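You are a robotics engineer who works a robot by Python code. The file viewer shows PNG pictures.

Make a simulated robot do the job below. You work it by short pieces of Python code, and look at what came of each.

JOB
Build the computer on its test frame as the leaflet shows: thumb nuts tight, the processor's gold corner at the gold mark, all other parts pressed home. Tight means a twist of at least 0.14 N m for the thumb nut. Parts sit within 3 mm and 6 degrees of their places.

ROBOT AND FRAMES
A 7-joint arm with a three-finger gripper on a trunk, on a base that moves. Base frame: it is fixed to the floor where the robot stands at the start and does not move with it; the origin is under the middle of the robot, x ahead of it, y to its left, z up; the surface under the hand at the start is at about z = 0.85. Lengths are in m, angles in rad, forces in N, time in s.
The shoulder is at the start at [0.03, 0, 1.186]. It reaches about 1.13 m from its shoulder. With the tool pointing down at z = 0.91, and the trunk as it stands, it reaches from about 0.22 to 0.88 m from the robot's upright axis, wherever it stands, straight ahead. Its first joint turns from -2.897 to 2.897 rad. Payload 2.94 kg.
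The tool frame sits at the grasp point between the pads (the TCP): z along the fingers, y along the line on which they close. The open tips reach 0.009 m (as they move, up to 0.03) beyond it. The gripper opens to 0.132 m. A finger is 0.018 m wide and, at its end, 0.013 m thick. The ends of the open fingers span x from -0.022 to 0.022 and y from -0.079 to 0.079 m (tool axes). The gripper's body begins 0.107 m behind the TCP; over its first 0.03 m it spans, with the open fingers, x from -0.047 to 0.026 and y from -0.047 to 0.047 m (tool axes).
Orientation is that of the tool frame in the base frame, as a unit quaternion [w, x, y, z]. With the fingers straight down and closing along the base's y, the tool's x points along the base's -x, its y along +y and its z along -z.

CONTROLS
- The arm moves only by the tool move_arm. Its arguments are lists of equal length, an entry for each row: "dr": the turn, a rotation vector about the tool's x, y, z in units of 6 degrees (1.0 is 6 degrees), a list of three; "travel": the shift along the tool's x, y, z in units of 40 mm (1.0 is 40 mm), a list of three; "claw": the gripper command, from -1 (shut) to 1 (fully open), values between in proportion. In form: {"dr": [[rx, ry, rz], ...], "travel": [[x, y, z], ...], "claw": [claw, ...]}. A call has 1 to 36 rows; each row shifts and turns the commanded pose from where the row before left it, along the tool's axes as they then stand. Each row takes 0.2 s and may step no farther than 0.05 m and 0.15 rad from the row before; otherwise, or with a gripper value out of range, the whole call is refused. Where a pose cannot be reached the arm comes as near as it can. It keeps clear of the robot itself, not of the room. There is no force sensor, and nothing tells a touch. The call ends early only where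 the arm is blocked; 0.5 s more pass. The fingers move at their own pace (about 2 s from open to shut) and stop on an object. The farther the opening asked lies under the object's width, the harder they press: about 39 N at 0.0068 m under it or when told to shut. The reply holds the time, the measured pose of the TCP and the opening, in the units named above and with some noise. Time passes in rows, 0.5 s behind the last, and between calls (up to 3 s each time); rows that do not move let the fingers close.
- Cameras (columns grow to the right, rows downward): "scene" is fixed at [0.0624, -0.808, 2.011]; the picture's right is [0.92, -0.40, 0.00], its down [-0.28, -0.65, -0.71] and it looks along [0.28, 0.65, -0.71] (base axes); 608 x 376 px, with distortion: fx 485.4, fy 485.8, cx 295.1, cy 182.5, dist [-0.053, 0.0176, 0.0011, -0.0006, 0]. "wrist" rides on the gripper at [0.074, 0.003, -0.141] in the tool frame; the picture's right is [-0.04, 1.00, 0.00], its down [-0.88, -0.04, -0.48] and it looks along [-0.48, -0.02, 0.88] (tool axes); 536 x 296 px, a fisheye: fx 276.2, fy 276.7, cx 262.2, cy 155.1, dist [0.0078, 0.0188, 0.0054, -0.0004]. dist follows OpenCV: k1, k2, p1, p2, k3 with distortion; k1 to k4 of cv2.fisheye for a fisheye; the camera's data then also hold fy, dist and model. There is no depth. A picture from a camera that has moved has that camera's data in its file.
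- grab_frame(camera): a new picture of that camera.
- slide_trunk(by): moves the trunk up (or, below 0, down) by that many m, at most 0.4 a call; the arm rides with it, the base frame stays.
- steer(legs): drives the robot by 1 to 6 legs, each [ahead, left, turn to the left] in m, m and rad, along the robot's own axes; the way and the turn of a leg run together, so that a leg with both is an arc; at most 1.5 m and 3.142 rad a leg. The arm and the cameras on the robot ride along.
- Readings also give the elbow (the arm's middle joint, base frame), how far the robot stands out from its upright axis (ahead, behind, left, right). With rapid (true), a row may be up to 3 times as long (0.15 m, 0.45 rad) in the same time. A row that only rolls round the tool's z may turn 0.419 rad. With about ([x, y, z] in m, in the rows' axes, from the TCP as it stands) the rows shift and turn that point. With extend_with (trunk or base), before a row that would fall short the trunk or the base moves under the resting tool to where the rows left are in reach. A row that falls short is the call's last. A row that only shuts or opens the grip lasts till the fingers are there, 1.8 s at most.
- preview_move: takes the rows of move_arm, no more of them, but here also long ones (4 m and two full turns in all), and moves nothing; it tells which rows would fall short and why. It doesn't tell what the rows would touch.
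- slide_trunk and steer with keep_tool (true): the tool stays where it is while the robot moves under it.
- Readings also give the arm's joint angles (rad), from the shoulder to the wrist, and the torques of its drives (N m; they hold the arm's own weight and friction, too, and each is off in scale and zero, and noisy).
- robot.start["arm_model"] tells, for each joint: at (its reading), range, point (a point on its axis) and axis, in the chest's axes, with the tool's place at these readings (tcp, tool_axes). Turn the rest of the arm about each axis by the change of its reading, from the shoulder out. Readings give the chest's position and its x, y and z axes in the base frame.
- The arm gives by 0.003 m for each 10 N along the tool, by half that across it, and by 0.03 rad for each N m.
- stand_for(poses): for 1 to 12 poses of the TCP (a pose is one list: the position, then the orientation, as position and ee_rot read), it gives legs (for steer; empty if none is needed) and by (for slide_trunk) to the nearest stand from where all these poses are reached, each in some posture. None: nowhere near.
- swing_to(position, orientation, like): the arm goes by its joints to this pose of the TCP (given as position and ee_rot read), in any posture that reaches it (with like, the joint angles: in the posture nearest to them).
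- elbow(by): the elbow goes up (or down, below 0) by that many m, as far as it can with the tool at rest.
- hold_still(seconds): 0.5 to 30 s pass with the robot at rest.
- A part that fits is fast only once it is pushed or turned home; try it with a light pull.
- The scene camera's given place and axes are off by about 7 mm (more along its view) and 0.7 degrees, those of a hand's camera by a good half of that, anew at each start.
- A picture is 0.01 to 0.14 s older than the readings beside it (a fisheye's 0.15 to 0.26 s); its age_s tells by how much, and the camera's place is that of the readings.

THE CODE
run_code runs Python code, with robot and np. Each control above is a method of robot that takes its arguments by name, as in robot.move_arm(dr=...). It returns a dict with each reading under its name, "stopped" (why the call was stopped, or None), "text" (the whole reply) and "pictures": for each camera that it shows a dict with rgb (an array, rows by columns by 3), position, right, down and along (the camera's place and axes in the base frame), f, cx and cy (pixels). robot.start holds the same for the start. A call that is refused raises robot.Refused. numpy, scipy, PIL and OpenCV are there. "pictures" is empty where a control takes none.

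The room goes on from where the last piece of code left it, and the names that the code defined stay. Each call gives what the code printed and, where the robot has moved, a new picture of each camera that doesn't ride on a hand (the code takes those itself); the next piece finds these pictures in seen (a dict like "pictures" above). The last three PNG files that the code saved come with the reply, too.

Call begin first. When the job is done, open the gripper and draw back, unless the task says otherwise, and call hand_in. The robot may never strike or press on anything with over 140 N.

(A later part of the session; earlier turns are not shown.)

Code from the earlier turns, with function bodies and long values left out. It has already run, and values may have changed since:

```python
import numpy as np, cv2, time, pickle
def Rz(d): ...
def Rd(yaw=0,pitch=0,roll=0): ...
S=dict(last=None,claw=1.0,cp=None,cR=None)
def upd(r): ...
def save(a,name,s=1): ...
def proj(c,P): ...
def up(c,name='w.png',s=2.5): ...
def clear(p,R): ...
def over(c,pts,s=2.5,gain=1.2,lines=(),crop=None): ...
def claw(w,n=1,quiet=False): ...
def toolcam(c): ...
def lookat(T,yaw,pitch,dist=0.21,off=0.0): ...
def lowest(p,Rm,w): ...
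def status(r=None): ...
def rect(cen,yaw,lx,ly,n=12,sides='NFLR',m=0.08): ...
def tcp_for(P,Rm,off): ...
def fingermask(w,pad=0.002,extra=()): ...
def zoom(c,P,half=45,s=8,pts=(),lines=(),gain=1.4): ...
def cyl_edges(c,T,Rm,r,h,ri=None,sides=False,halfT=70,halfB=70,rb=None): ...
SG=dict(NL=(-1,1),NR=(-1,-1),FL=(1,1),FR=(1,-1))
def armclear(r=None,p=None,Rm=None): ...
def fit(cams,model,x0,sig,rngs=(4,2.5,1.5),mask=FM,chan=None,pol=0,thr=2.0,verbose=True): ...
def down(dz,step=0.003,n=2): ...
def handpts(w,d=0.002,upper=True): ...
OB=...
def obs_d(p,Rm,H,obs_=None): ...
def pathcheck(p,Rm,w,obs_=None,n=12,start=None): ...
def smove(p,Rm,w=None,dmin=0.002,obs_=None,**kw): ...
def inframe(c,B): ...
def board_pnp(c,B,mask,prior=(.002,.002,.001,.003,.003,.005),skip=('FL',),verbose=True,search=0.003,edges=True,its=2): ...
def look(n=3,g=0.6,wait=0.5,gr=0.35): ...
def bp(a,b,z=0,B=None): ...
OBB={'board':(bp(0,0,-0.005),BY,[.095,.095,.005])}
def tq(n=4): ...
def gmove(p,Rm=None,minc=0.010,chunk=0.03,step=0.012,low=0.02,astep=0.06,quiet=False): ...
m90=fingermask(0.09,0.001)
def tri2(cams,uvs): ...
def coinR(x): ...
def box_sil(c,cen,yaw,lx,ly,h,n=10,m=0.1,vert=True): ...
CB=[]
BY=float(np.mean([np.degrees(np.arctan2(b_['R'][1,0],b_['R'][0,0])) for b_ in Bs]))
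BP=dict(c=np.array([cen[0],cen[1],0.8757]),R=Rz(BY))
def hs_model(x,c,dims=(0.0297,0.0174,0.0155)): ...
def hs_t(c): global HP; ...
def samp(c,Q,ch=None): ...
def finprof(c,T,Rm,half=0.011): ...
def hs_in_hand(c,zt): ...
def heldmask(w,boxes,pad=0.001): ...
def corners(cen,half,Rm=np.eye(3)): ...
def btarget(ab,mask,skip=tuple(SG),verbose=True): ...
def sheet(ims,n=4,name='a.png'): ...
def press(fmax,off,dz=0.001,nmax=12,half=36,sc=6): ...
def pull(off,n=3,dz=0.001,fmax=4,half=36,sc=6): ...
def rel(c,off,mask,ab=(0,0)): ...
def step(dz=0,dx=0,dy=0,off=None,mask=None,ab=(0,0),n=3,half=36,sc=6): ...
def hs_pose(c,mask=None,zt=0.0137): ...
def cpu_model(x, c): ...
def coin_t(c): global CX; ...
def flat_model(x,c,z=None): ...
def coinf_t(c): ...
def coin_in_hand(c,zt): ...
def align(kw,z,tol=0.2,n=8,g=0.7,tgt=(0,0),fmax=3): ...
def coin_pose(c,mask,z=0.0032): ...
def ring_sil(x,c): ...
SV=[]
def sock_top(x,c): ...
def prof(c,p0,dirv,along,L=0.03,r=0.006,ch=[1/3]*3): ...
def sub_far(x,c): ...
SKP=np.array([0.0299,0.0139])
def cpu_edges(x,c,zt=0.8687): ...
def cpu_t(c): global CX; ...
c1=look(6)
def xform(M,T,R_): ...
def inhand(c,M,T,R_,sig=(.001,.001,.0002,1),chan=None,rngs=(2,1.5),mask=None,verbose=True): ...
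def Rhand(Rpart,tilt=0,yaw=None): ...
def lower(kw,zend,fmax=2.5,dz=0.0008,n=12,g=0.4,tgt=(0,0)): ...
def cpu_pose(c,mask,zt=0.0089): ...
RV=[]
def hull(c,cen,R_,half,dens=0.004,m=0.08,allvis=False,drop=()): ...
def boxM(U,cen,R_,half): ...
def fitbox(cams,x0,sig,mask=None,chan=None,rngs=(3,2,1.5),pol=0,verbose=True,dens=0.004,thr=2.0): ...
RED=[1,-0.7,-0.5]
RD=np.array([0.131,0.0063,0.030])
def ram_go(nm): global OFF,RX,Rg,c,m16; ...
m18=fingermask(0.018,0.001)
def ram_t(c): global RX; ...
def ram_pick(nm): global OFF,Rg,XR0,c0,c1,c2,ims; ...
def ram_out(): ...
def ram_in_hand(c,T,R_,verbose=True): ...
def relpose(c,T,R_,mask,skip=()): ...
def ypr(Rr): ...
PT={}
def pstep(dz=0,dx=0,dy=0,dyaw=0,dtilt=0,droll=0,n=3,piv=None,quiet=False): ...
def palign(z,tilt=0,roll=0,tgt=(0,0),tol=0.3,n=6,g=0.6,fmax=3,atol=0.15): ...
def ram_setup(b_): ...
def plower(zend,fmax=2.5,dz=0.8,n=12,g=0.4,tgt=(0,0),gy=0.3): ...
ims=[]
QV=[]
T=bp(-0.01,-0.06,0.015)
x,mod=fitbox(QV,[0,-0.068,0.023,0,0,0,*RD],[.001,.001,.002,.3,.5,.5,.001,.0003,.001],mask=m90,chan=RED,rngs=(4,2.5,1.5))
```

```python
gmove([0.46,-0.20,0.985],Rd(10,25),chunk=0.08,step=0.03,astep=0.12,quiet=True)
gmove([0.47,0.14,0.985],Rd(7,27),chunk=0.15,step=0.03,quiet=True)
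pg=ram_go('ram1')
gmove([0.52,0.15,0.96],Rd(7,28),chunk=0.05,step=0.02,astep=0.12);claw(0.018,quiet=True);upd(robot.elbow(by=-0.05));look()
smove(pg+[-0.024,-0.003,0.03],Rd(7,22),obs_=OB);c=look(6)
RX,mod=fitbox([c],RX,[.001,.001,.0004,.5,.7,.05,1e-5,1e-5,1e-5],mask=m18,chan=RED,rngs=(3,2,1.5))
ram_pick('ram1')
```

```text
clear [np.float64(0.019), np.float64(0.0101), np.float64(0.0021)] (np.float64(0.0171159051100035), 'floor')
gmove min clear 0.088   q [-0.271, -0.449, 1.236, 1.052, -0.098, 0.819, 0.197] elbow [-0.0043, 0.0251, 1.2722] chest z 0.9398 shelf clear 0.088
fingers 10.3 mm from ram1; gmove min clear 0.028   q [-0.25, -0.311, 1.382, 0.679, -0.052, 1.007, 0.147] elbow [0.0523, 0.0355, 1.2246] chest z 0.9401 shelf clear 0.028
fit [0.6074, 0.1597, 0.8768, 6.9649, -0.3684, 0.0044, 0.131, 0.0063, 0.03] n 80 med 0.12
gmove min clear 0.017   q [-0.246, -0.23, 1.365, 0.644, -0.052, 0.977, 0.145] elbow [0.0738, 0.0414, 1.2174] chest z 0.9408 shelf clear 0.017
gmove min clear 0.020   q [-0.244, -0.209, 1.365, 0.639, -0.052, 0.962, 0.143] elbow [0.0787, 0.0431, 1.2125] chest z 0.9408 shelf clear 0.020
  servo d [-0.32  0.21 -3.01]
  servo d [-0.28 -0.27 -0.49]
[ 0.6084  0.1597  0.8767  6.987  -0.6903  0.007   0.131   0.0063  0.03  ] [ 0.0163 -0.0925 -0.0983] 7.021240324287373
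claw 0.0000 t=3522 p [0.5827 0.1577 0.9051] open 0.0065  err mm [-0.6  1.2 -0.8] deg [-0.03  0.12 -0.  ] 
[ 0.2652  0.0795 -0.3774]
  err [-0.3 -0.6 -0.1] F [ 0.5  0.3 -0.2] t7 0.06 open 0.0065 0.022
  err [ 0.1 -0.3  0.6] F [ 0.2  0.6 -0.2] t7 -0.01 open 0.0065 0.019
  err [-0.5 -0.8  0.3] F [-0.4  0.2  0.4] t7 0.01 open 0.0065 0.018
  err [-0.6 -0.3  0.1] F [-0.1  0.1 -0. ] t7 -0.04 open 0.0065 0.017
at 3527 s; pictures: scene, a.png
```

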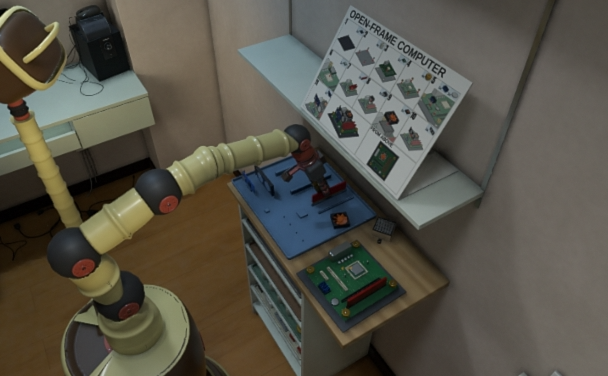

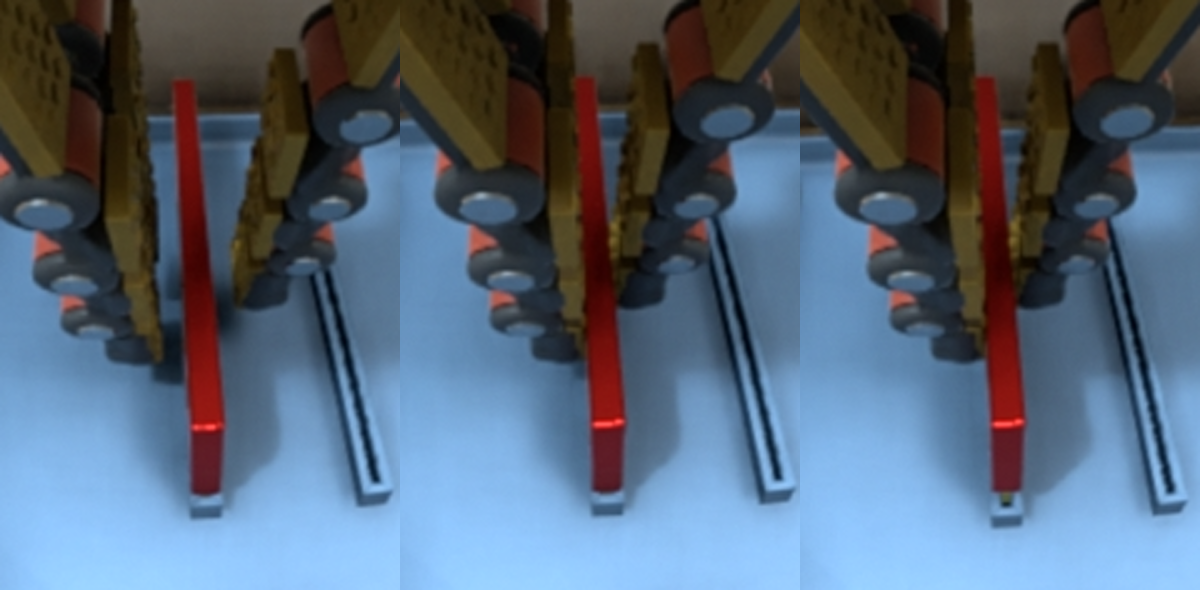

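```python
print(XR0[0],c1['tR'].T@(RX[:3]-c1['tp']))
XR0=(c1['tR'].T@(RX[:3]-c1['tp']),c1['tR'].T@Rz(RX[3]))
c=ram_out();TR,RR,M_=ram_in_hand(c,*XR0);print(TR,RR.round(4))
def ram_setup(b_):
    sl=np.array([-0.0002,b_,0]);Rs=Rz(-0.15)
    PT.clear();PT.update(T=TR,R=RR,piv=np.array([-0.065,0,-0.0232]),yaw=-0.15,pts=[(np.array([s_*0.065,0,-0.0232]),sl+Rs@[s_*0.065,0,0]) for s_ in(-1,1)],
      mask=heldmask(0.0069,[corners(TR+RR@[0,0,-0.003],[0.066,0.004,0.0195],RR)]),view=lambda c:over(toolcam(c),[],4,2.0,crop=(245,206,325,296)),skip=('sock','ram1','ram2'))
ram_setup(-0.0450);NP=TR+RR@PT['piv']
Rm=Rhand(RR,2);Tn=bp(-0.065,-0.045)
print([obs_d(tcp_for(Tn+[0,0,h],Rhand(RR,t_),NP),Rhand(RR,t_),handpts(w),OBB) for h,t_,w in((0.004,2,0.007),(0,0,0.007),(0,0,0.013))])
gmove([0.48,0.05,0.995],Rm,chunk=0.1,step=0.02)
gmove(tcp_for(Tn+[0,0,0.06],Rm,NP),Rm,chunk=0.15,step=0.03);look()
gmove(tcp_for(Tn+[0,0,0.018],Rm,NP),Rm);c=look()
ims=[];c,ok=palign(7,tilt=2,tgt=(1.0,0),n=4);print(ok)
cb=inframe(c,c['B']);save(over(cb,np.vstack([rect([0,b_,0.0047],-0.15,0.1355,0.0074,20)[:,:3] for b_ in(-0.0452,-0.0682)]),3,1.8,crop=(100,60,420,296)),'b.png')
```

```text
[-0.0125  0.0001  0.0366] [-0.0127 -0.0003  0.0359]
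  err [-0.2  0.4 -0.6] F [ 0.1  0.3 -0.1] t7 -0.06 open 0.0065 0.015
gmove min clear 0.028   q [-0.25, -0.274, 1.382, 0.67, -0.066, 0.925, 0.155] elbow [0.0618, 0.0384, 1.2123] chest z 0.9355 shelf clear 0.028
  err [-0.4  0.4  0.7] F [-0.6 -0.2 -0.2] t7 -0.03 open 0.0065 
gmove min clear 0.039   q [-0.257, -0.387, 1.412, 0.749, -0.07, 0.93, 0.164] elbow [0.0358, 0.033, 1.2211] chest z 0.9355 shelf clear 0.049
  err [0.2 1.  0.1] F [-0.8 -0.5  0.1] t7 0.06 open 0.0065 
gmove min clear 0.066   q [-0.265, -0.508, 1.401, 0.845, -0.063, 1.025, 0.166] elbow [-0.0005, 0.0239, 1.2395] chest z 0.9348 shelf clear 0.081
fit [0.0004, 0.0002, 0.0001, -0.1717, -0.3014, -0.0444, -0.0] n 35 med 0.11
[-0.0131 -0.0001  0.036 ] [[-0.928  -0.0013 -0.3725]
 [-0.0039  1.      0.0062]
 [ 0.3725  0.0072 -0.928 ]]
[(np.float64(0.0031668785215161386), 'ram2'), (np.float64(0.003166878521516124), 'ram2'), (np.float64(0.00017099665765900806), 'ram2')]
gmove min clear 0.105   q [-0.066, -0.663, 1.41, 0.946, 0.052, 1.03, -0.112] elbow [-0.0459, 0.0023, 1.2502] chest z 0.9382 shelf clear 0.123
gmove min clear 0.132   q [0.456, -0.415, 1.302, 0.812, 0.272, 1.11, -0.695] elbow [0.0059, -0.0483, 1.2483] chest z 0.9321 shelf clear 0.141
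gmove min clear 0.142   q [0.457, -0.422, 1.353, 0.862, 0.288, 1.021, -0.726] elbow [0.0102, -0.0502, 1.2448] chest z 0.9387 shelf clear 0.142
[-1.55  0.37 17.75] | [-1.63  0.01 22.32] ang [-0.16  2.02 -0.07] ez -0.3 F [-0.1  0.1 -0.1] op 0.0065 cl 141
[0.97 0.03 8.18] | [ 0.89  0.77 12.73] ang [ 0.33  2.   -0.11] ez -0.8 F [-0.2  0.2 -0.2] op 0.0065 cl 139
[ 0.33 -0.74  7.45] | [ 0.24 -1.08 12.08] ang [-0.15  2.04 -0.16] ez -0.4 F [-0.4  0.3 -0.3] op 0.0065 cl 140
[1.03 0.11 6.58] | [ 0.95 -0.18 11.14] ang [-0.13  2.01 -0.09] ez -0.4 F [-0.2  0.3 -0.4] op 0.0065 cl 140
True
at 3550 s; pictures: scene, a.png, b.png
```

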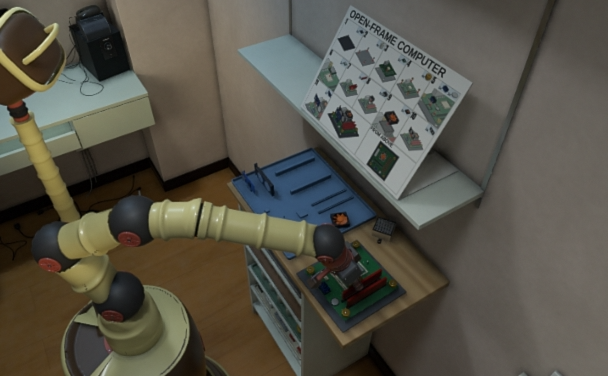

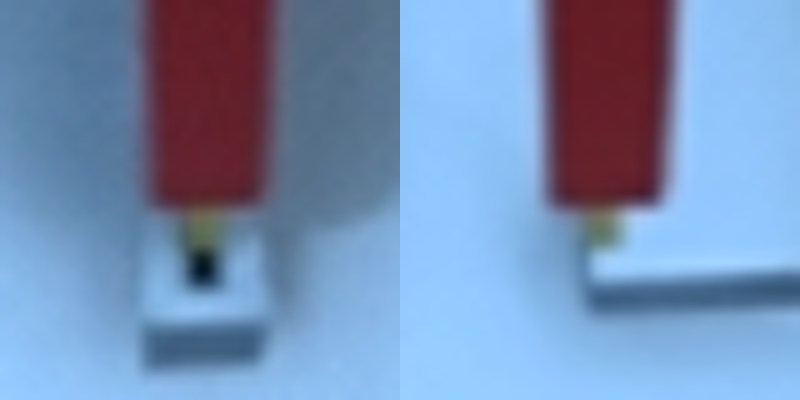

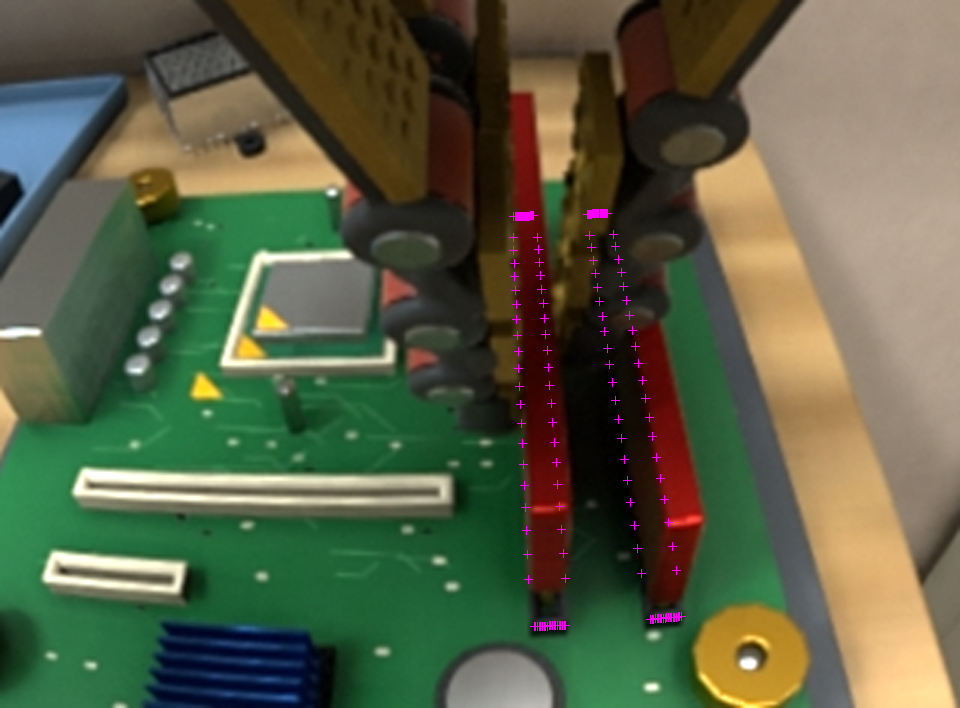

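```python
ims=[];c=plower(1.8,tgt=(0.4,0))
c=pstep(-0.3 if c['F'][2]>2.5 else 0,-c['q'][0]*0.7,0)
for i in range(4):
    c=pstep(0,0,-c['pts'][:,1].mean()*0.3,dtilt=-0.49)
    if c['F'][2]>8: break
sheet(ims[-8:])
```

```text
[1.34 0.18 5.83] | [ 1.25 -0.16 10.45] ang [-0.15  2.04 -0.1 ] ez -0.3 F [-0.3  0.1  0. ] op 0.0065 cl 140
[0.54 0.73 5.18] | [0.47 0.26 9.6 ] ang [-0.21  1.95 -0.11] ez -1.2 F [-0.  -0.  -0.4] op 0.0065 cl 141
[ 0.14 -0.41  4.36] | [0.06 0.34 8.83] ang [ 0.33  1.97 -0.15] ez -0.9 F [-0.4  0.   0.2] op 0.0065 cl 141
[ 0.13 -0.43  4.37] | [0.05 0.34 8.81] ang [ 0.34  1.95 -0.14] ez -0.1 F [-0.1 -0.2 -0.5] op 0.0065 cl 141
[ 0.26 -0.31  3.05] | [0.19 0.41 7.29] ang [ 0.32  1.87 -0.09] ez -0.6 F [ 0.1  0.  -0.9] op 0.0065 cl 140
[0.67 0.21 2.  ] | [ 0.58 -0.11  6.7 ] ang [-0.14  2.07  0.36] ez -0.3 F [ 0.3 -0.5 -0.6] op 0.0065 cl 142
[0.86 0.18 1.18] | [ 0.77 -0.19  6.01] ang [-0.16  2.13  0.37] ez 0.0 F [ 0.1 -0.4 -0.3] op 0.0065 cl 141
[0.83 0.21 1.2 ] | [ 0.74 -0.23  6.  ] ang [-0.19  2.12  0.34] ez 0.1 F [-0.2 -0.3 -0.1] op 0.0065 cl 141
[ 0.71 -0.2   0.89] | [ 0.65 -0.6   4.77] ang [-0.18  1.71 -0.07] ez -0.7 F [-0.3  0.5 -0.3] op 0.0065 cl 141
[ 0.52 -0.06  1.32] | [ 0.48 -0.43  4.32] ang [-0.16  1.32  0.24] ez -0.4 F [-0.7  0.4  0.2] op 0.0065 cl 139
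[ 0.3  -0.13  1.37] | [ 0.29 -0.52  2.59] ang [-0.17  0.54  0.1 ] ez 0.3 F [-1.   0.6  0.1] op 0.0065 cl 133
[ 0.3  -0.15  1.38] | [ 0.29 -0.52  2.61] ang [-0.16  0.55  0.12] ez 0.7 F [-1.   0.4 -0.3] op 0.0065 cl 133
at 3563 s; pictures: scene, a.png
```

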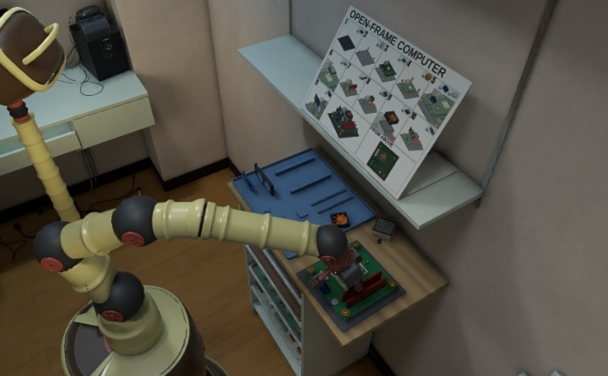

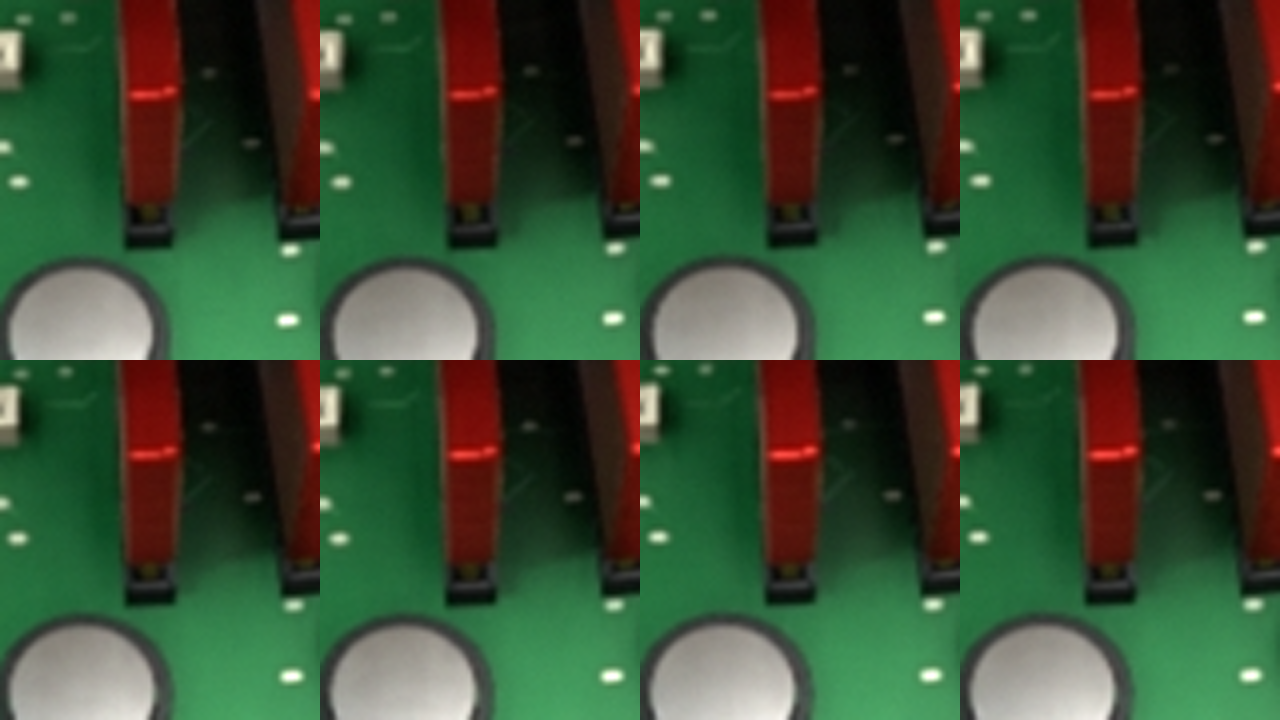

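```python
ims=[];PT['piv']=np.array([0,0,-0.0232])
pstep(0.5,-0.2,0.15,dtilt=-0.2)
for i in range(14):
    c=pstep(0.6 if i<5 else 1.5)
    if c['F'][2]>20: break
print('unload');pstep(-(c['e'][2]-1.0))
for i in range(6):
    c=pstep(-0.7)
    if c['F'][2]<-3.5 or c['pts'][:,2].mean()>1.5: break
```

```text
[0.24 0.16 1.1 ] | [ 0.24 -0.18  1.35] ang [-0.15  0.11 -0.31] ez -0.4 F [-1.8 -0.4  0.2] op 0.0065 cl 131
[0.27 0.17 0.37] | [ 0.26 -0.13  0.8 ] ang [-0.13  0.19 -0.3 ] ez -0.6 F [-1.3  0.2  0.3] op 0.0065 cl 132
[-0.1  -0.02 -0.27] | [-0.1  -0.29 -0.17] ang [-0.12  0.04 -0.26] ez -0.6 F [-2.2  0.2  0.4] op 0.0065 cl 132
[-0.09 -0.01 -0.25] | [-0.09 -0.32 -0.13] ang [-0.13  0.05 -0.31] ez 0.0 F [-2.3 -0.1  0.7] op 0.0065 cl 132
[-0.17 -0.01 -0.17] | [-0.17 -0.4   0.05] ang [-0.17  0.1  -0.38] ez 0.6 F [-1.  -0.   1.6] op 0.0065 cl 132
[-0.16  0.01 -0.2 ] | [-0.16 -0.37 -0.06] ang [-0.17  0.06 -0.36] ez 1.2 F [-0.9 -0.1  3.6] op 0.0065 cl 132
[-0.16 -0.01 -0.21] | [-0.16 -0.38 -0.04] ang [-0.17  0.08 -0.37] ez 3.0 F [-2.3  0.2  7.7] op 0.0065 cl 132
[-0.17 -0.01 -0.18] | [-0.17 -0.39  0.03] ang [-0.17  0.09 -0.4 ] ez 4.5 F [-2.7  0.1  9.3] op 0.0065 cl 132
[-0.11 -0.01 -0.28] | [-0.11 -0.38  0.07] ang [-0.16  0.16 -0.44] ez 6.0 F [-2.3  0.2 12.9] op 0.0065 cl 132
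[-0.05 -0.01 -0.44] | [-0.06 -0.41  0.  ] ang [-0.17  0.2  -0.35] ez 7.5 F [-4.1  0.3 14.3] op 0.0065 cl 133
[-0.04 -0.04 -0.43] | [-0.04 -0.5   0.18] ang [-0.21  0.27 -0.52] ez 8.9 F [-7.4 -0.6 18.7] op 0.0065 cl 133
[-0.01  0.06 -0.53] | [-0.01 -0.27  0.1 ] ang [-0.15  0.28 -0.18] ez 10.2 F [-5.4  0.1 19.8] op 0.0065 cl 133
[ 0.03  0.08 -0.57] | [ 0.03 -0.32  0.28] ang [-0.18  0.37 -0.23] ez 11.6 F [-8.7 -0.7 23.6] op 0.0065 cl 133
unload
[ 0.03  0.12 -0.45] | [ 0.03 -0.23  0.27] ang [-0.15  0.32 -0.12] ez 1.1 F [-2.3 -2.1  4. ] op 0.0065 cl 133
[-0.02  0.14 -0.37] | [-0.02 -0.26  0.21] ang [-0.17  0.26 -0.09] ez 0.4 F [-1.8 -1.8  1.9] op 0.0065 cl 133
[-0.    0.16 -0.41] | [-0.01 -0.25  0.1 ] ang [-0.18  0.22 -0.07] ez -0.3 F [-1.4 -2.1  2.4] op 0.0065 cl 133
[-0.01  0.16 -0.37] | [-0.01 -0.22  0.2 ] ang [-0.17  0.25 -0.08] ez -1.0 F [-1.3 -2.   0.5] op 0.0065 cl 133
[ 0.01  0.15 -0.43] | [ 0.01 -0.16  0.09] ang [-0.13  0.23  0.04] ez -2.2 F [-0.5 -0.3 -3.9] op 0.0065 cl 132
at 3580 s; pictures: scene
```

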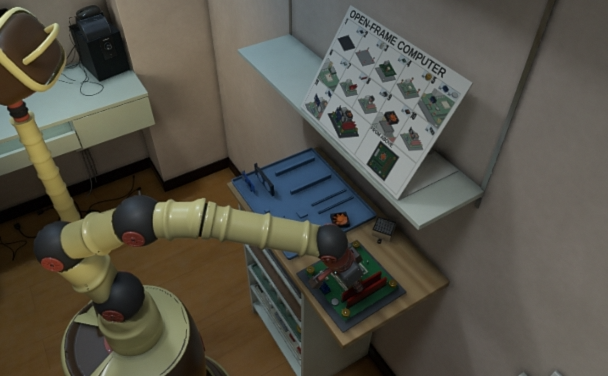

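```python
c=pstep(-0.6);c=pstep(2.2)
claw(0.0112,quiet=True);c=pstep()
for i in range(3): c=down(-0.008,step=0.004);print()
OBB['ram1']=(bp(0,-0.045,0.02),BY,[0.066,0.0035,0.02])
gmove(S['cp']+[-0.01,0,0.02],step=0.008);claw(0.05,quiet=True);c=look(6);up(c,'a.png')
```

```text
[ 0.01  0.14 -0.44] | [ 0.01 -0.1   0.08] ang [-0.1   0.23  0.08] ez -2.8 F [-1.9  0.4 -4.3] op 0.0065 cl 132
[ 0.01  0.15 -0.44] | [ 0.01 -0.12  0.01] ang [-0.12  0.2   0.05] ez -0.6 F [-1.9  0.3  1.5] op 0.0065 cl 132
[ 0.14  0.53 -0.98] | [ 0.14  0.26 -0.48] ang [-0.12  0.22  0.04] ez -1.3 F [-0.2  0.9  0.2] op 0.0107 cl 132
  err [-0.9  0.4 -0.7] F [-0.1 -0.   0.1] t7 0.01 open 0.0107 
  err [-0.2 -0.5 -0.6] F [-0.3  0.1  0.1] t7 0.03 open 0.0107 
  err [ 0.4 -0.4 -1.8] F [-1.   0.5  0.3] t7 -0.05 open 0.0107 
gmove min clear 0.140   q [0.454, -0.398, 1.283, 0.86, 0.258, 1.096, -0.696] elbow [0.0101, -0.0473, 1.2521] chest z 0.9336 shelf clear 0.140
at 3591 s; pictures: scene, a.png
```

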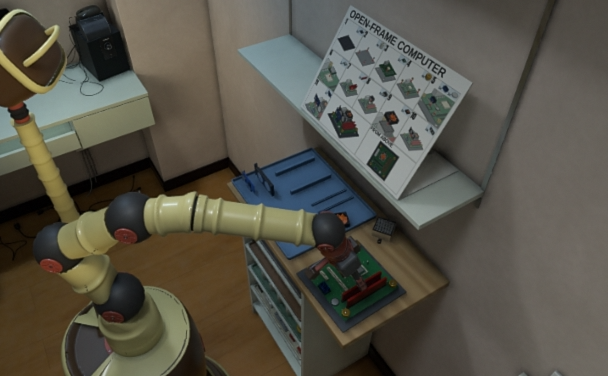

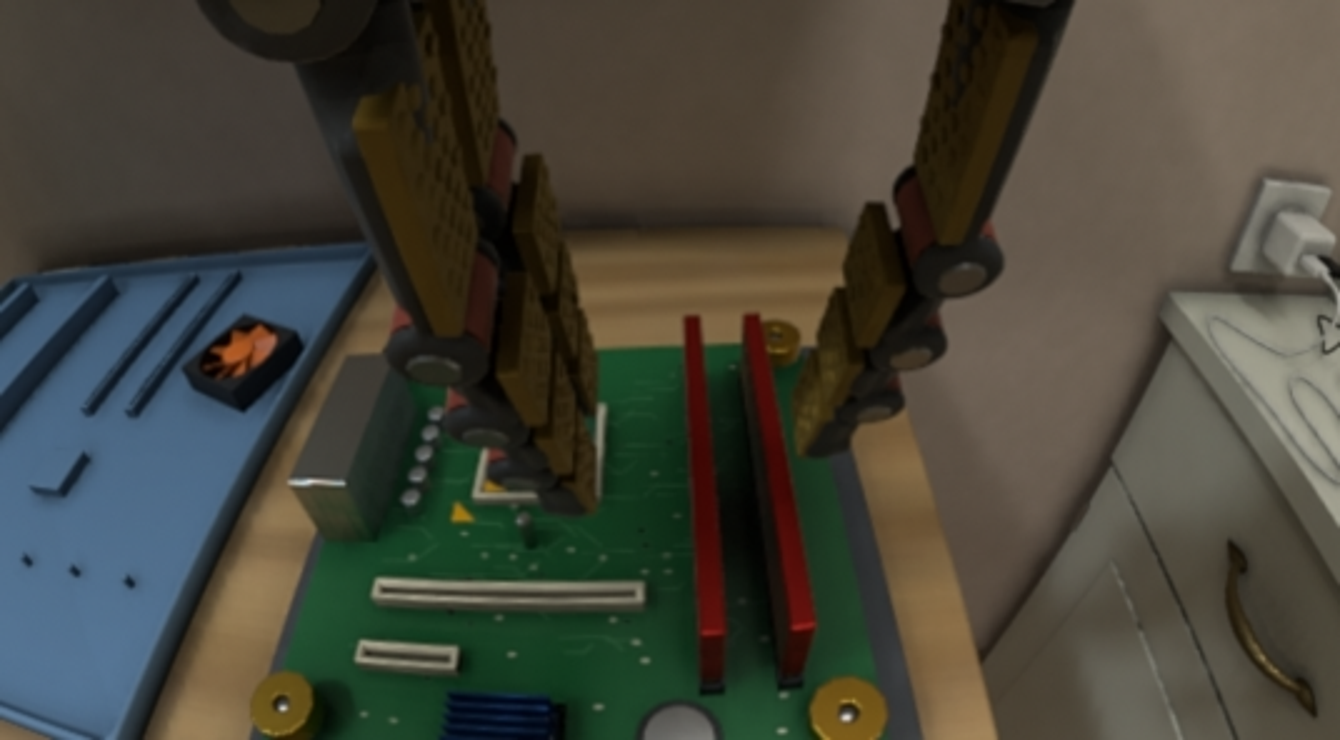

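```python
claw(0.09,quiet=True);print(OB['cooler'],OB['fan'],OB['rimR'],OB['wall']);KV2=[]
ALL=lambda:{**OB,**OBB}
gmove([0.50,-0.12,0.99],Rd(20,35),chunk=0.08,step=0.02,astep=0.12,quiet=True)
T=np.array([0.69,-0.042,0.865])
for yw,pt,d,of in((41,38,0.27,10),(0,38,0.26,10),(-40,42,0.26,10)):
    p,Rm=lookat(T,yw,pt,d,of);print(p,round(lowest(p,Rm,0.09),3),round(clear(p,Rm),3),round(armclear(None,p,Rm),3),pathcheck(p,Rm,0.09,ALL()))
    if pathcheck(p,Rm,0.09,ALL())[0]<0.008 or clear(p,Rm)<0.015: print('skip');continue
    gmove(p,Rm,chunk=0.04,step=0.02,astep=0.12);c=look(8);KV2.append(c)
sheet([zoom(c,T,55,6,gain=2) for c in KV2+[RV[0]]],2)
```

```text
([0.6966, -0.04, 0.866], 41, [0.029, 0.029, 0.016]) ([0.5925, 0.0516, 0.861], -15, [0.026, 0.026, 0.008]) (array([0.5457, 0.004 , 0.858 ]), 6.8, [0.165, 0.0017, 0.007]) (array([0.8048, 0.0349, 1.    ]), 6.8, [0.05, 1, 1])
[ 0.6231 -0.103   0.9486] 0.915 0.037 0.039 (np.float64(0.01745776758877582), 'b_io')
gmove min clear 0.040   q [0.349, -0.065, 1.243, 0.609, 0.658, 1.093, -1.304] elbow [0.1066, -0.0702, 1.2125] chest z 0.9391 shelf clear 0.040
[ 0.6078 -0.0443  0.9431] 0.91 0.071 0.073 (np.float64(0.024442658048496414), 'nutFL')
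gmove min clear 0.052   q [0.084, -0.365, 1.297, 0.948, 0.093, 0.599, -0.143] elbow [0.0307, -0.0126, 1.2453] chest z 0.9366 shelf clear 0.072
[0.6215 0.0125 0.9371] 0.904 0.036 0.038 (np.float64(0.026527141408204977), 'nutFL')
gmove min clear 0.039   q [-0.22, -0.211, 1.346, 0.703, -0.723, 0.942, 1.248] elbow [0.0799, 0.0382, 1.2108] chest z 0.9334 shelf clear 0.039
at 3610 s; pictures: scene, a.png
```

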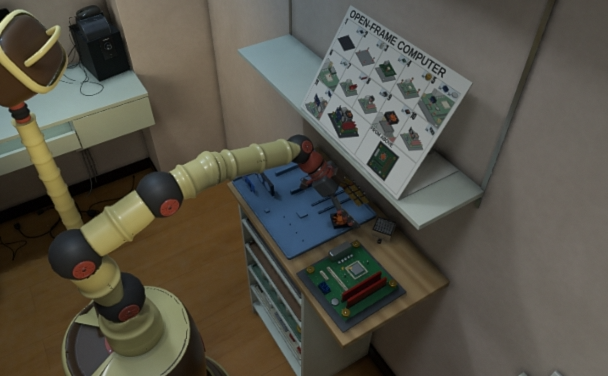

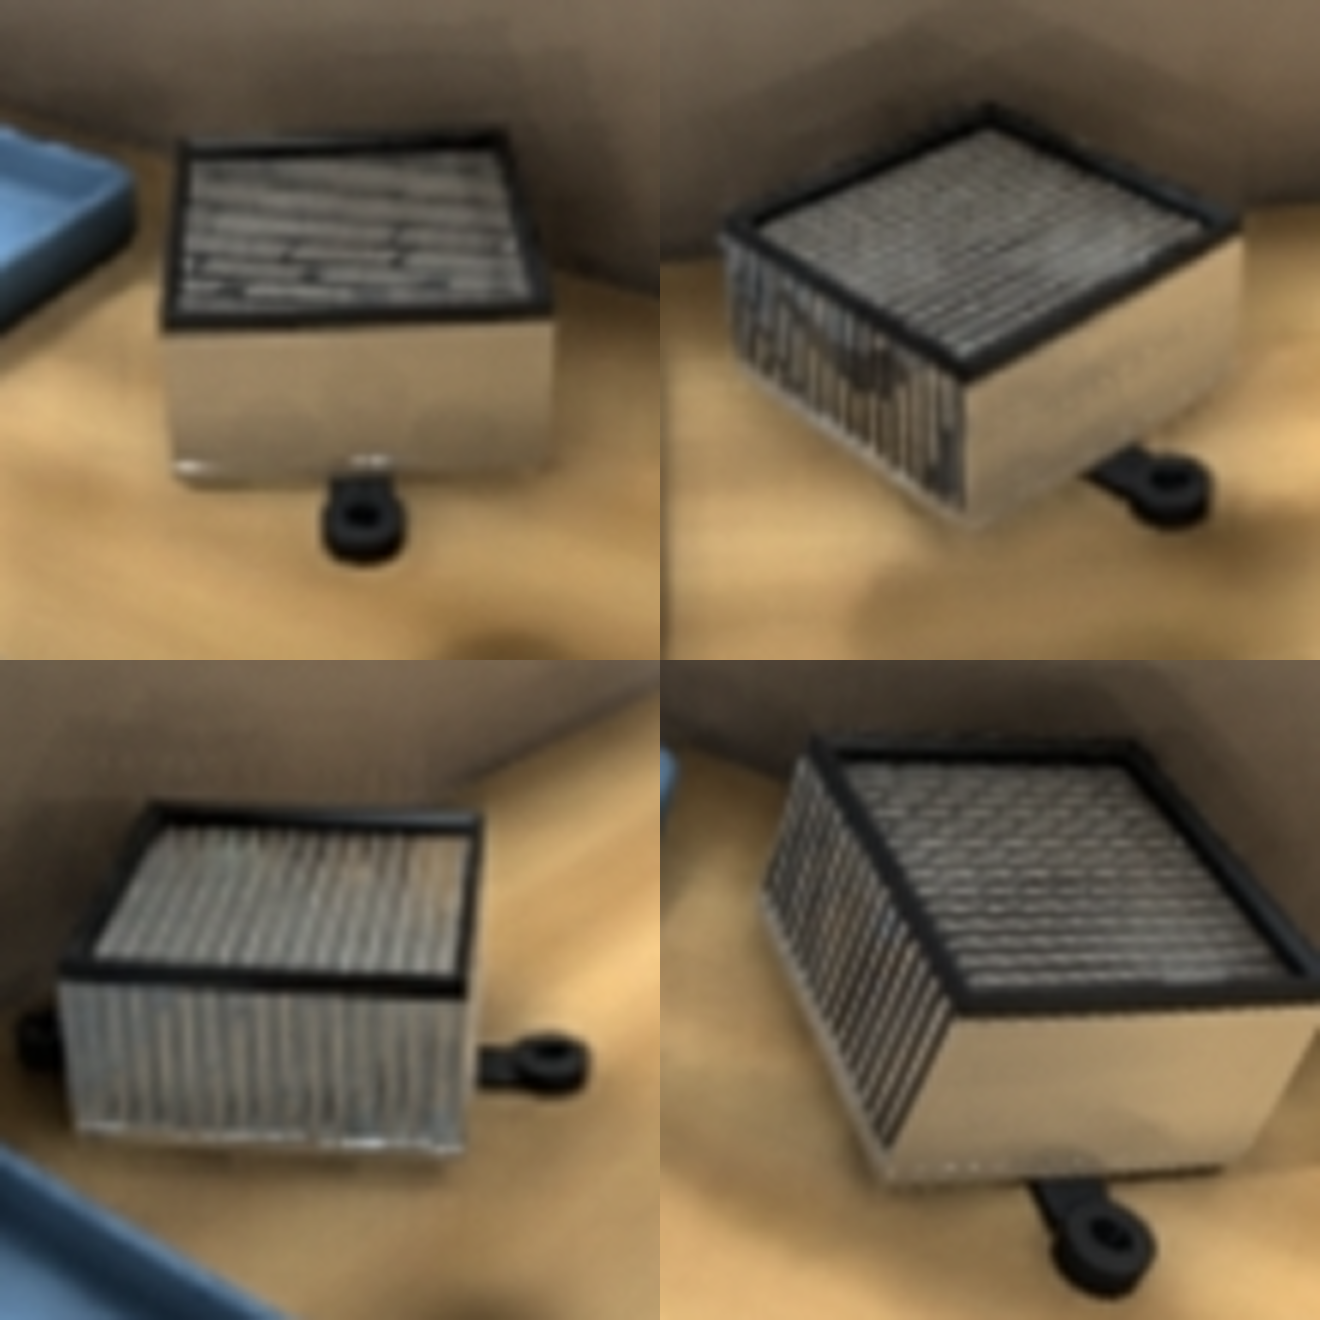

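```python
cams=KV2+[RV[0],RV[1]]
def zpix(c,T,half,s,x,y):
    u=np.array([535,295])-proj(c,np.array(T));x0=int(np.clip(u[0]-half,0,536-2*half));y0=int(np.clip(u[1]-half,0,296-2*half))
    return np.array([535,295])-(np.array([x0,y0])+(np.array([x,y])+.5)/s-.5)
Z=lambda i,x,y:zpix((KV2+[RV[0]])[i],T,55,6,x-660*(i%2),y-660*(i//2))
c4=KV2+[RV[0]]
c_nl=tri2(c4,[Z(0,165,318),Z(1,963,372),Z(2,465,982),Z(3,958,993)]);c_nr=tri2(c4[:3],[Z(0,553,305),Z(1,1243,218),Z(2,484,813)]);c_fl=tri2(c4,[Z(0,180,140),Z(1,722,215),Z(2,60,958),Z(3,812,738)])
ear=tri2(c4,[Z(0,364,514),Z(1,1173,478),Z(2,552,1047),Z(3,1106,1238)]);print(c_nl,c_nr,c_fl,ear)
cen=(c_nr[0]+c_fl[0])/2
DARK=[1,1,1]
xr,mod=fitbox(cams,[*cen[:2],cen[2]-0.0012,41,0,0,0.055,0.055,0.0025],[.002,.002,.002,2,.01,.01,.002,.002,.001],mask=None,chan=DARK,rngs=(2.5,1.5,1.2))
xe=fit(c4,lambda x,c:cyl_edges(c,x[:3],np.eye(3),x[3],x[4],x[5],halfT=80,halfB=60),[*ear[0],0.006,0.004,0.003],[.001,.001,.001,.001,.001,.001],mask=None,rngs=(2,1.5),chan=DARK,thr=1)
sheet([zoom(c,T,55,6,gain=2,pts=np.vstack([mod(xr,c)[::2,:3],cyl_edges(c,xe[:3],np.eye(3),xe[3],xe[4],xe[5],halfT=80,halfB=60)[::2,:3]])) for c in c4],2)
print('ear in cooler axes',(xe[:3]-xr[:3])@Rz(xr[3]))
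```

```text
(array([ 0.6572, -0.0363,  0.8824]), [1.07, 1.11, 0.83, 1.89]) (array([ 0.6945, -0.0804,  0.8829]), [0.31, 0.6, 0.31]) (array([0.6998, 0.0009, 0.883 ]), [0.61, 0.48, 0.32, 0.77]) (array([ 0.6661, -0.0666,  0.8549]), [0.8, 0.75, 0.55, 1.58])
fit [0.6958, -0.041, 0.8814, 41.2817, 0.0013, -0.0012, 0.0543, 0.0519, 0.0016] n 185 med 0.20
fit [0.6662, -0.0663, 0.8548, 0.006, 0.0049, 0.0027] n 156 med 0.24
ear in cooler axes [-0.039   0.0005 -0.0266]
at 3610 s; pictures: a.png
```

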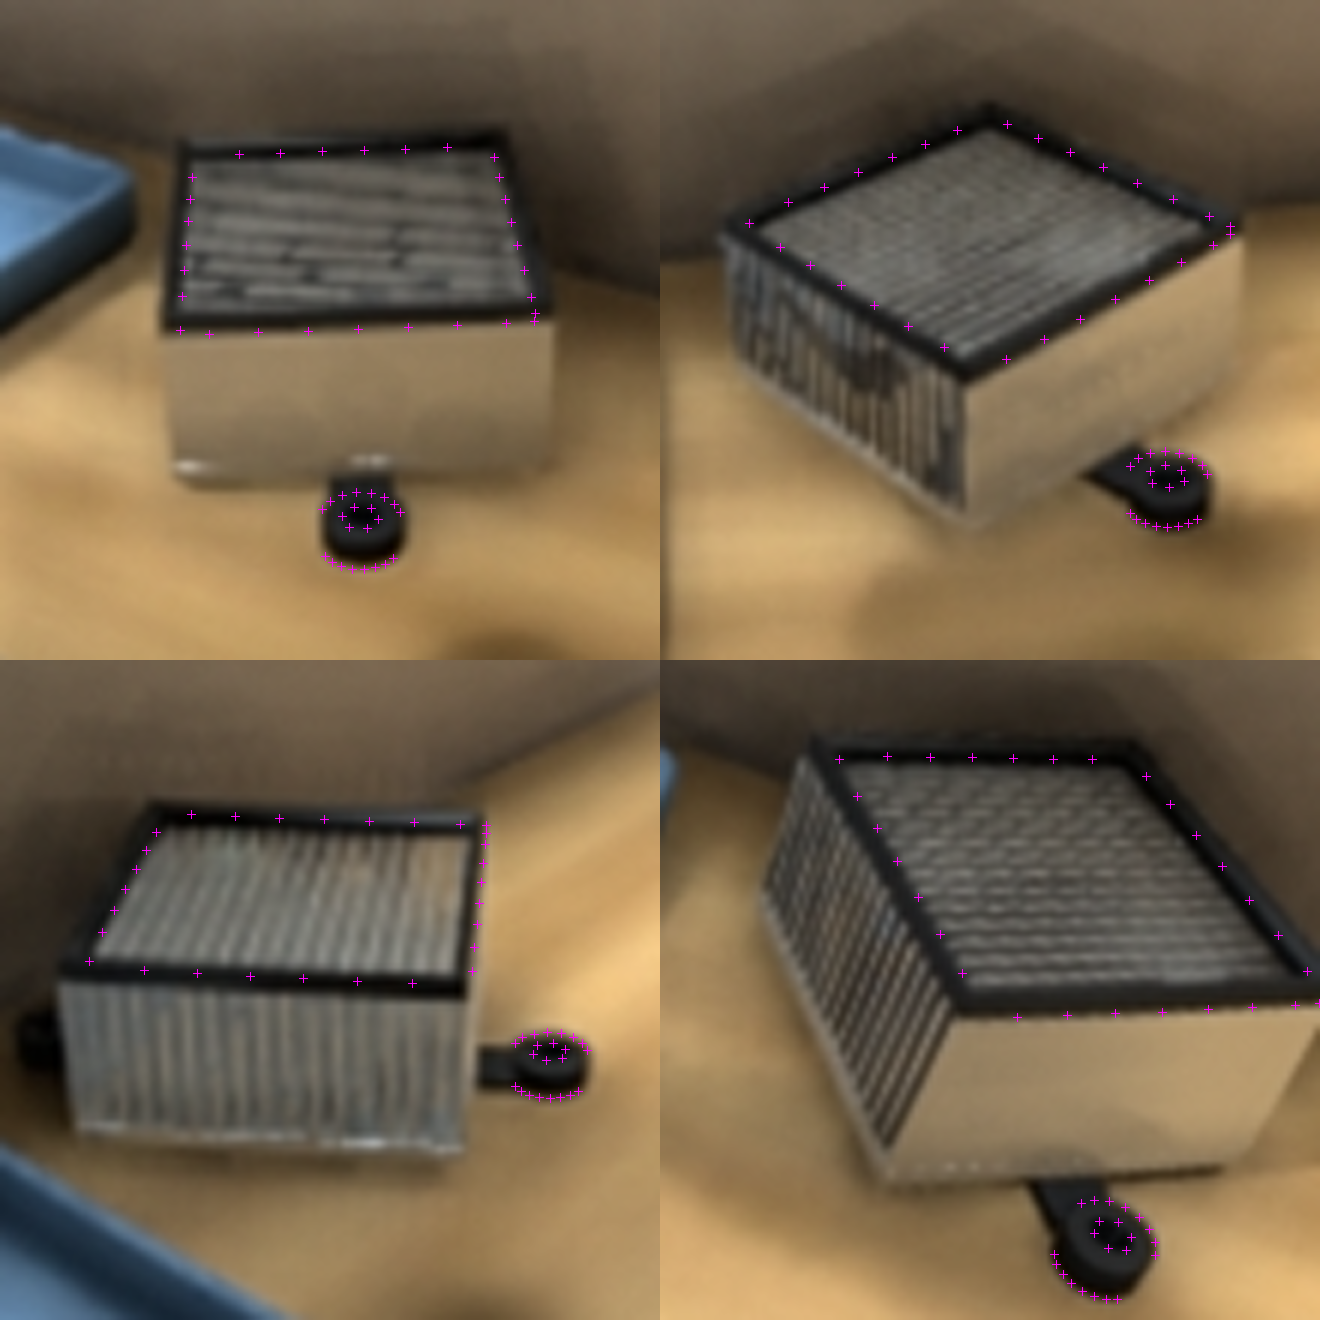

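```python
def rim_edges(c,T,R_,So,Si,h,n=12,hi=None):
    "T = centre of the rim's top; local model"
    q=R_.T@(c['position']-T);M=[];hi=h if hi is None else hi
    for s,v in(('N',-q[0]),('F',q[0]),('L',q[1]),('R',-q[1])):
        M.append(rect([0,0,-h if v>So/2 else 0],0,So,So,n,s));M.append(rect([0,0,0 if v>Si/2 else -hi],0,Si,Si,n,s))
    return xform(np.vstack(M),T,R_)
xk=fit(cams,lambda x,c:rim_edges(c,x[:3],Rz(x[3]),x[4],x[5],x[6]),[0.6970,-0.0398,0.883,41.1,0.0572,0.052,0.0025],[.001,.001,.001,1,.001,.001,.001],mask=None,rngs=(1.2,1.0,1.0),chan=DARK)
print('ear in cooler axes',(xe[:3]-xk[:3])@Rz(xk[3]))
sheet([zoom(c,T,55,6,gain=2,pts=rim_edges(c,xk[:3],Rz(xk[3]),*xk[4:])[::2,:3]) for c in c4],2)
pc=SV+QV+[CB[3],CB[0]]
for a_ in(-0.011,0.0705):
    x=fit(pc,lambda x,c:cyl_edges(c,x[:3],np.eye(3),x[3],x[2],None,sides=True,halfT=80,halfB=60),[a_,0.014,0.0155,0.0023],[.001,.001,.001,.0005],mask=m90,rngs=(2,1.5,1.2),chan=[1,-0.7,0.7],thr=1)
    PIN=x
save(np.vstack([np.hstack([zoom(c,[a_,0.014,0.008],16,7,gain=2,pts=cyl_edges(c,np.array([a_,0.014,0.0155]),np.eye(3),0.0023,0.0155,None,sides=True)[::3,:3]) for c in pc[:7]]) for a_ in(-0.011,0.0707)]),'b.png')
```

```text
fit [0.6974, -0.0396, 0.8826, 41.2042, 0.0579, 0.0534, 0.0032] n 390 med 0.27
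ear in cooler axes [-0.0411  0.0005 -0.0279]
fit [-0.0109, 0.014, 0.0142, 0.0022] n 272 med 0.27
fit [0.0701, 0.0139, 0.0147, 0.0015] n 322 med 0.33
at 3610 s; pictures: a.png, b.png
```

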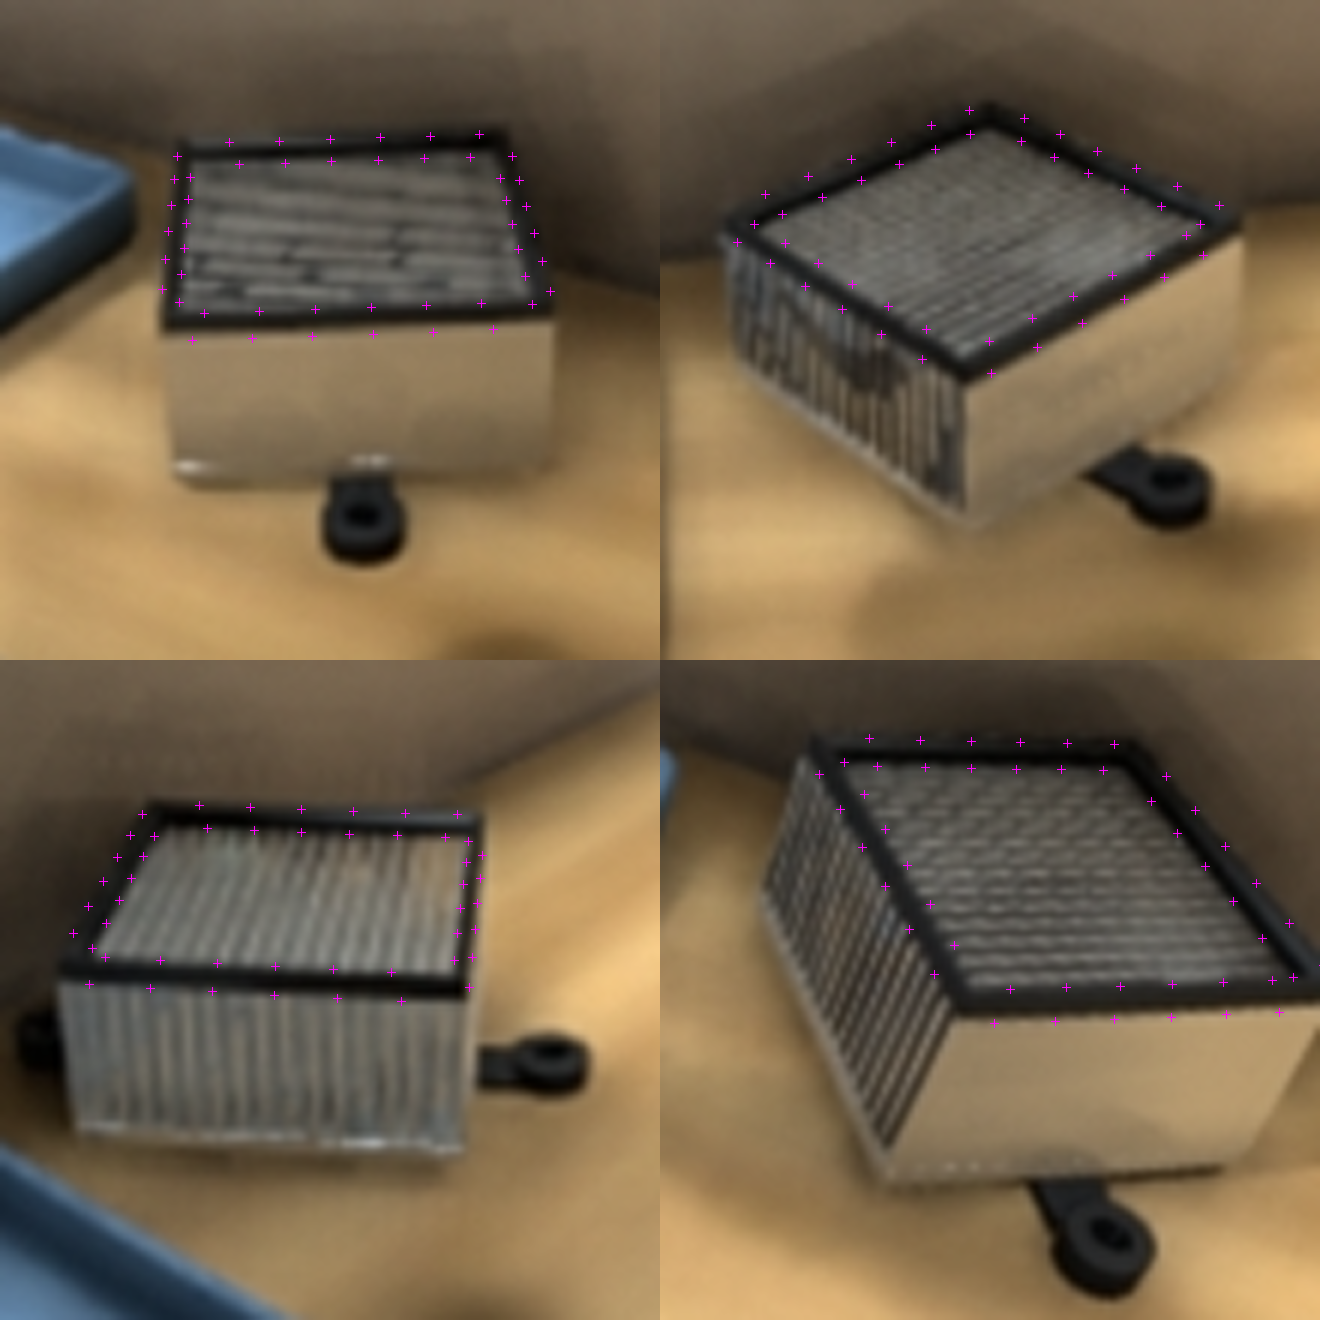

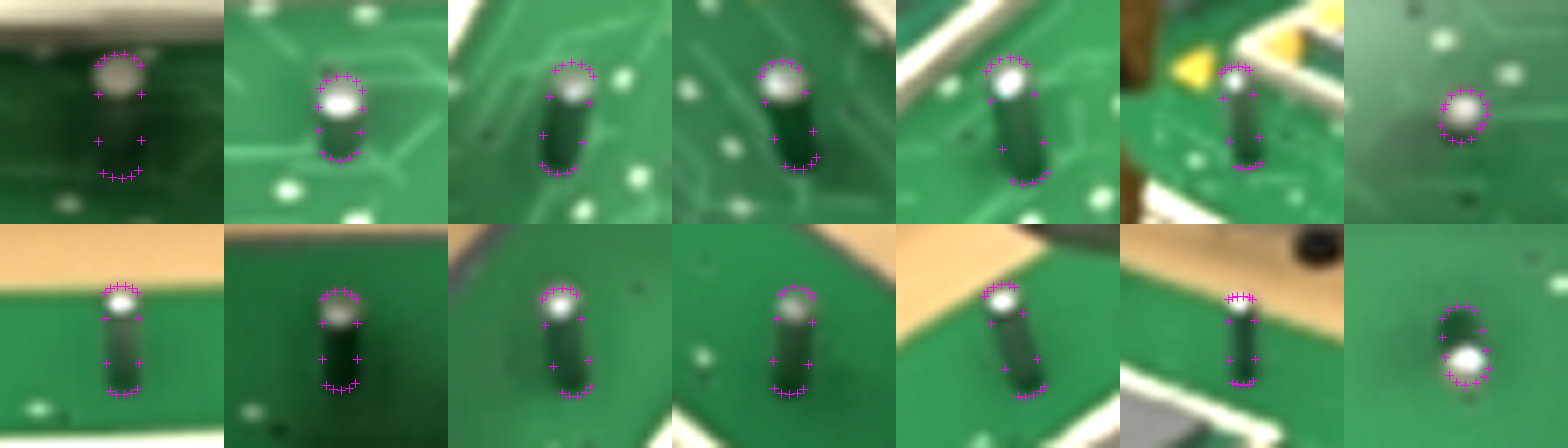

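```python
KT=np.array([0.6972,-0.0397,0.8828]);KY=41.2;KD=(0.0577,0.0532,0.0029)
OB['cooler']=([*KT[:2],0.8665],KY,[0.029,0.029,0.0165]);OB['table']=([0.6,0,0.84],6.8,[0.3,0.5,0.01])
oth=lambda *k_:{q:v for q,v in ALL().items() if q not in k_}
for pt in(28,32):
    Rg=Rd(KY,pt);OFF=np.array([0,0.0003,0.0288])+Rg.T@(Rz(KY)@[0.002,0,0.0155]);pg=tcp_for(KT,Rg,OFF)
    print(pt,pg,[round(armclear(None,pg+[0,0,h],Rg),3) for h in(0,0.015,0.03)],obs_d(pg,Rg,handpts(0.068),oth('cooler')),obs_d(pg,Rg,handpts(0.068),oth('cooler','table')))
    R2=Rd(BY,pt);p2=tcp_for(bp(*SKP,0.0089+0.0328),R2,OFF);print('   place',obs_d(p2,R2,handpts(0.064),OBB),round(armclear(None,p2,R2),3))
Rg=Rd(KY,31);OFF=np.array([0,0.0003,0.0288])+Rg.T@(Rz(KY)@[0.002,0,0.0155]);pg=tcp_for(KT,Rg,OFF)
gmove([0.608,-0.044,0.945],Rd(0,38),chunk=0.04,step=0.02,astep=0.12,quiet=True)
claw(0.068,quiet=True);m68=fingermask(0.068,0.001)
p1=pg+Rz(KY)@[-0.045,0,0.045];smove(p1,Rd(KY,36),obs_=ALL(),chunk=0.03,dmin=0.005);upd(robot.elbow(by=-0.05));c=look(6);status()
save(zoom(c,KT-[0,0,0.015],70,5,gain=2,pts=rim_edges(c,KT,Rz(KY),*KD)[::2,:3]),'a.png')
```

```text
28 [ 0.6857 -0.0501  0.8927] [np.float64(0.023), np.float64(0.01), np.float64(-0.003)] (np.float64(0.003607347885568943), 'floor') (np.float64(0.003607347885568943), 'floor')
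   place (np.float64(0.0035450070807585827), 'ram1') 0.123
32 [ 0.6844 -0.0513  0.8917] [np.float64(0.037), np.float64(0.023), np.float64(0.011)] (np.float64(0.002252370816102087), 'floor') (np.float64(0.002252370816102087), 'floor')
   place (np.float64(0.00311231916628917), 'ram1') 0.143
fingers 32.1 mm from nutFL; gmove min clear 0.019   q [0.293, 0.047, 1.122, 0.639, 0.616, 1.051, -1.25] elbow [0.1305, -0.0666, 1.2114] chest z 0.9384 shelf clear 0.019
  q [0.291, 0.009, 1.374, 0.298, 0.579, 1.155, -1.168] elbow [0.1294, -0.0664, 1.1568] chest z 0.9329 shelf clear 0.019
at 3624 s; pictures: scene, a.png
```

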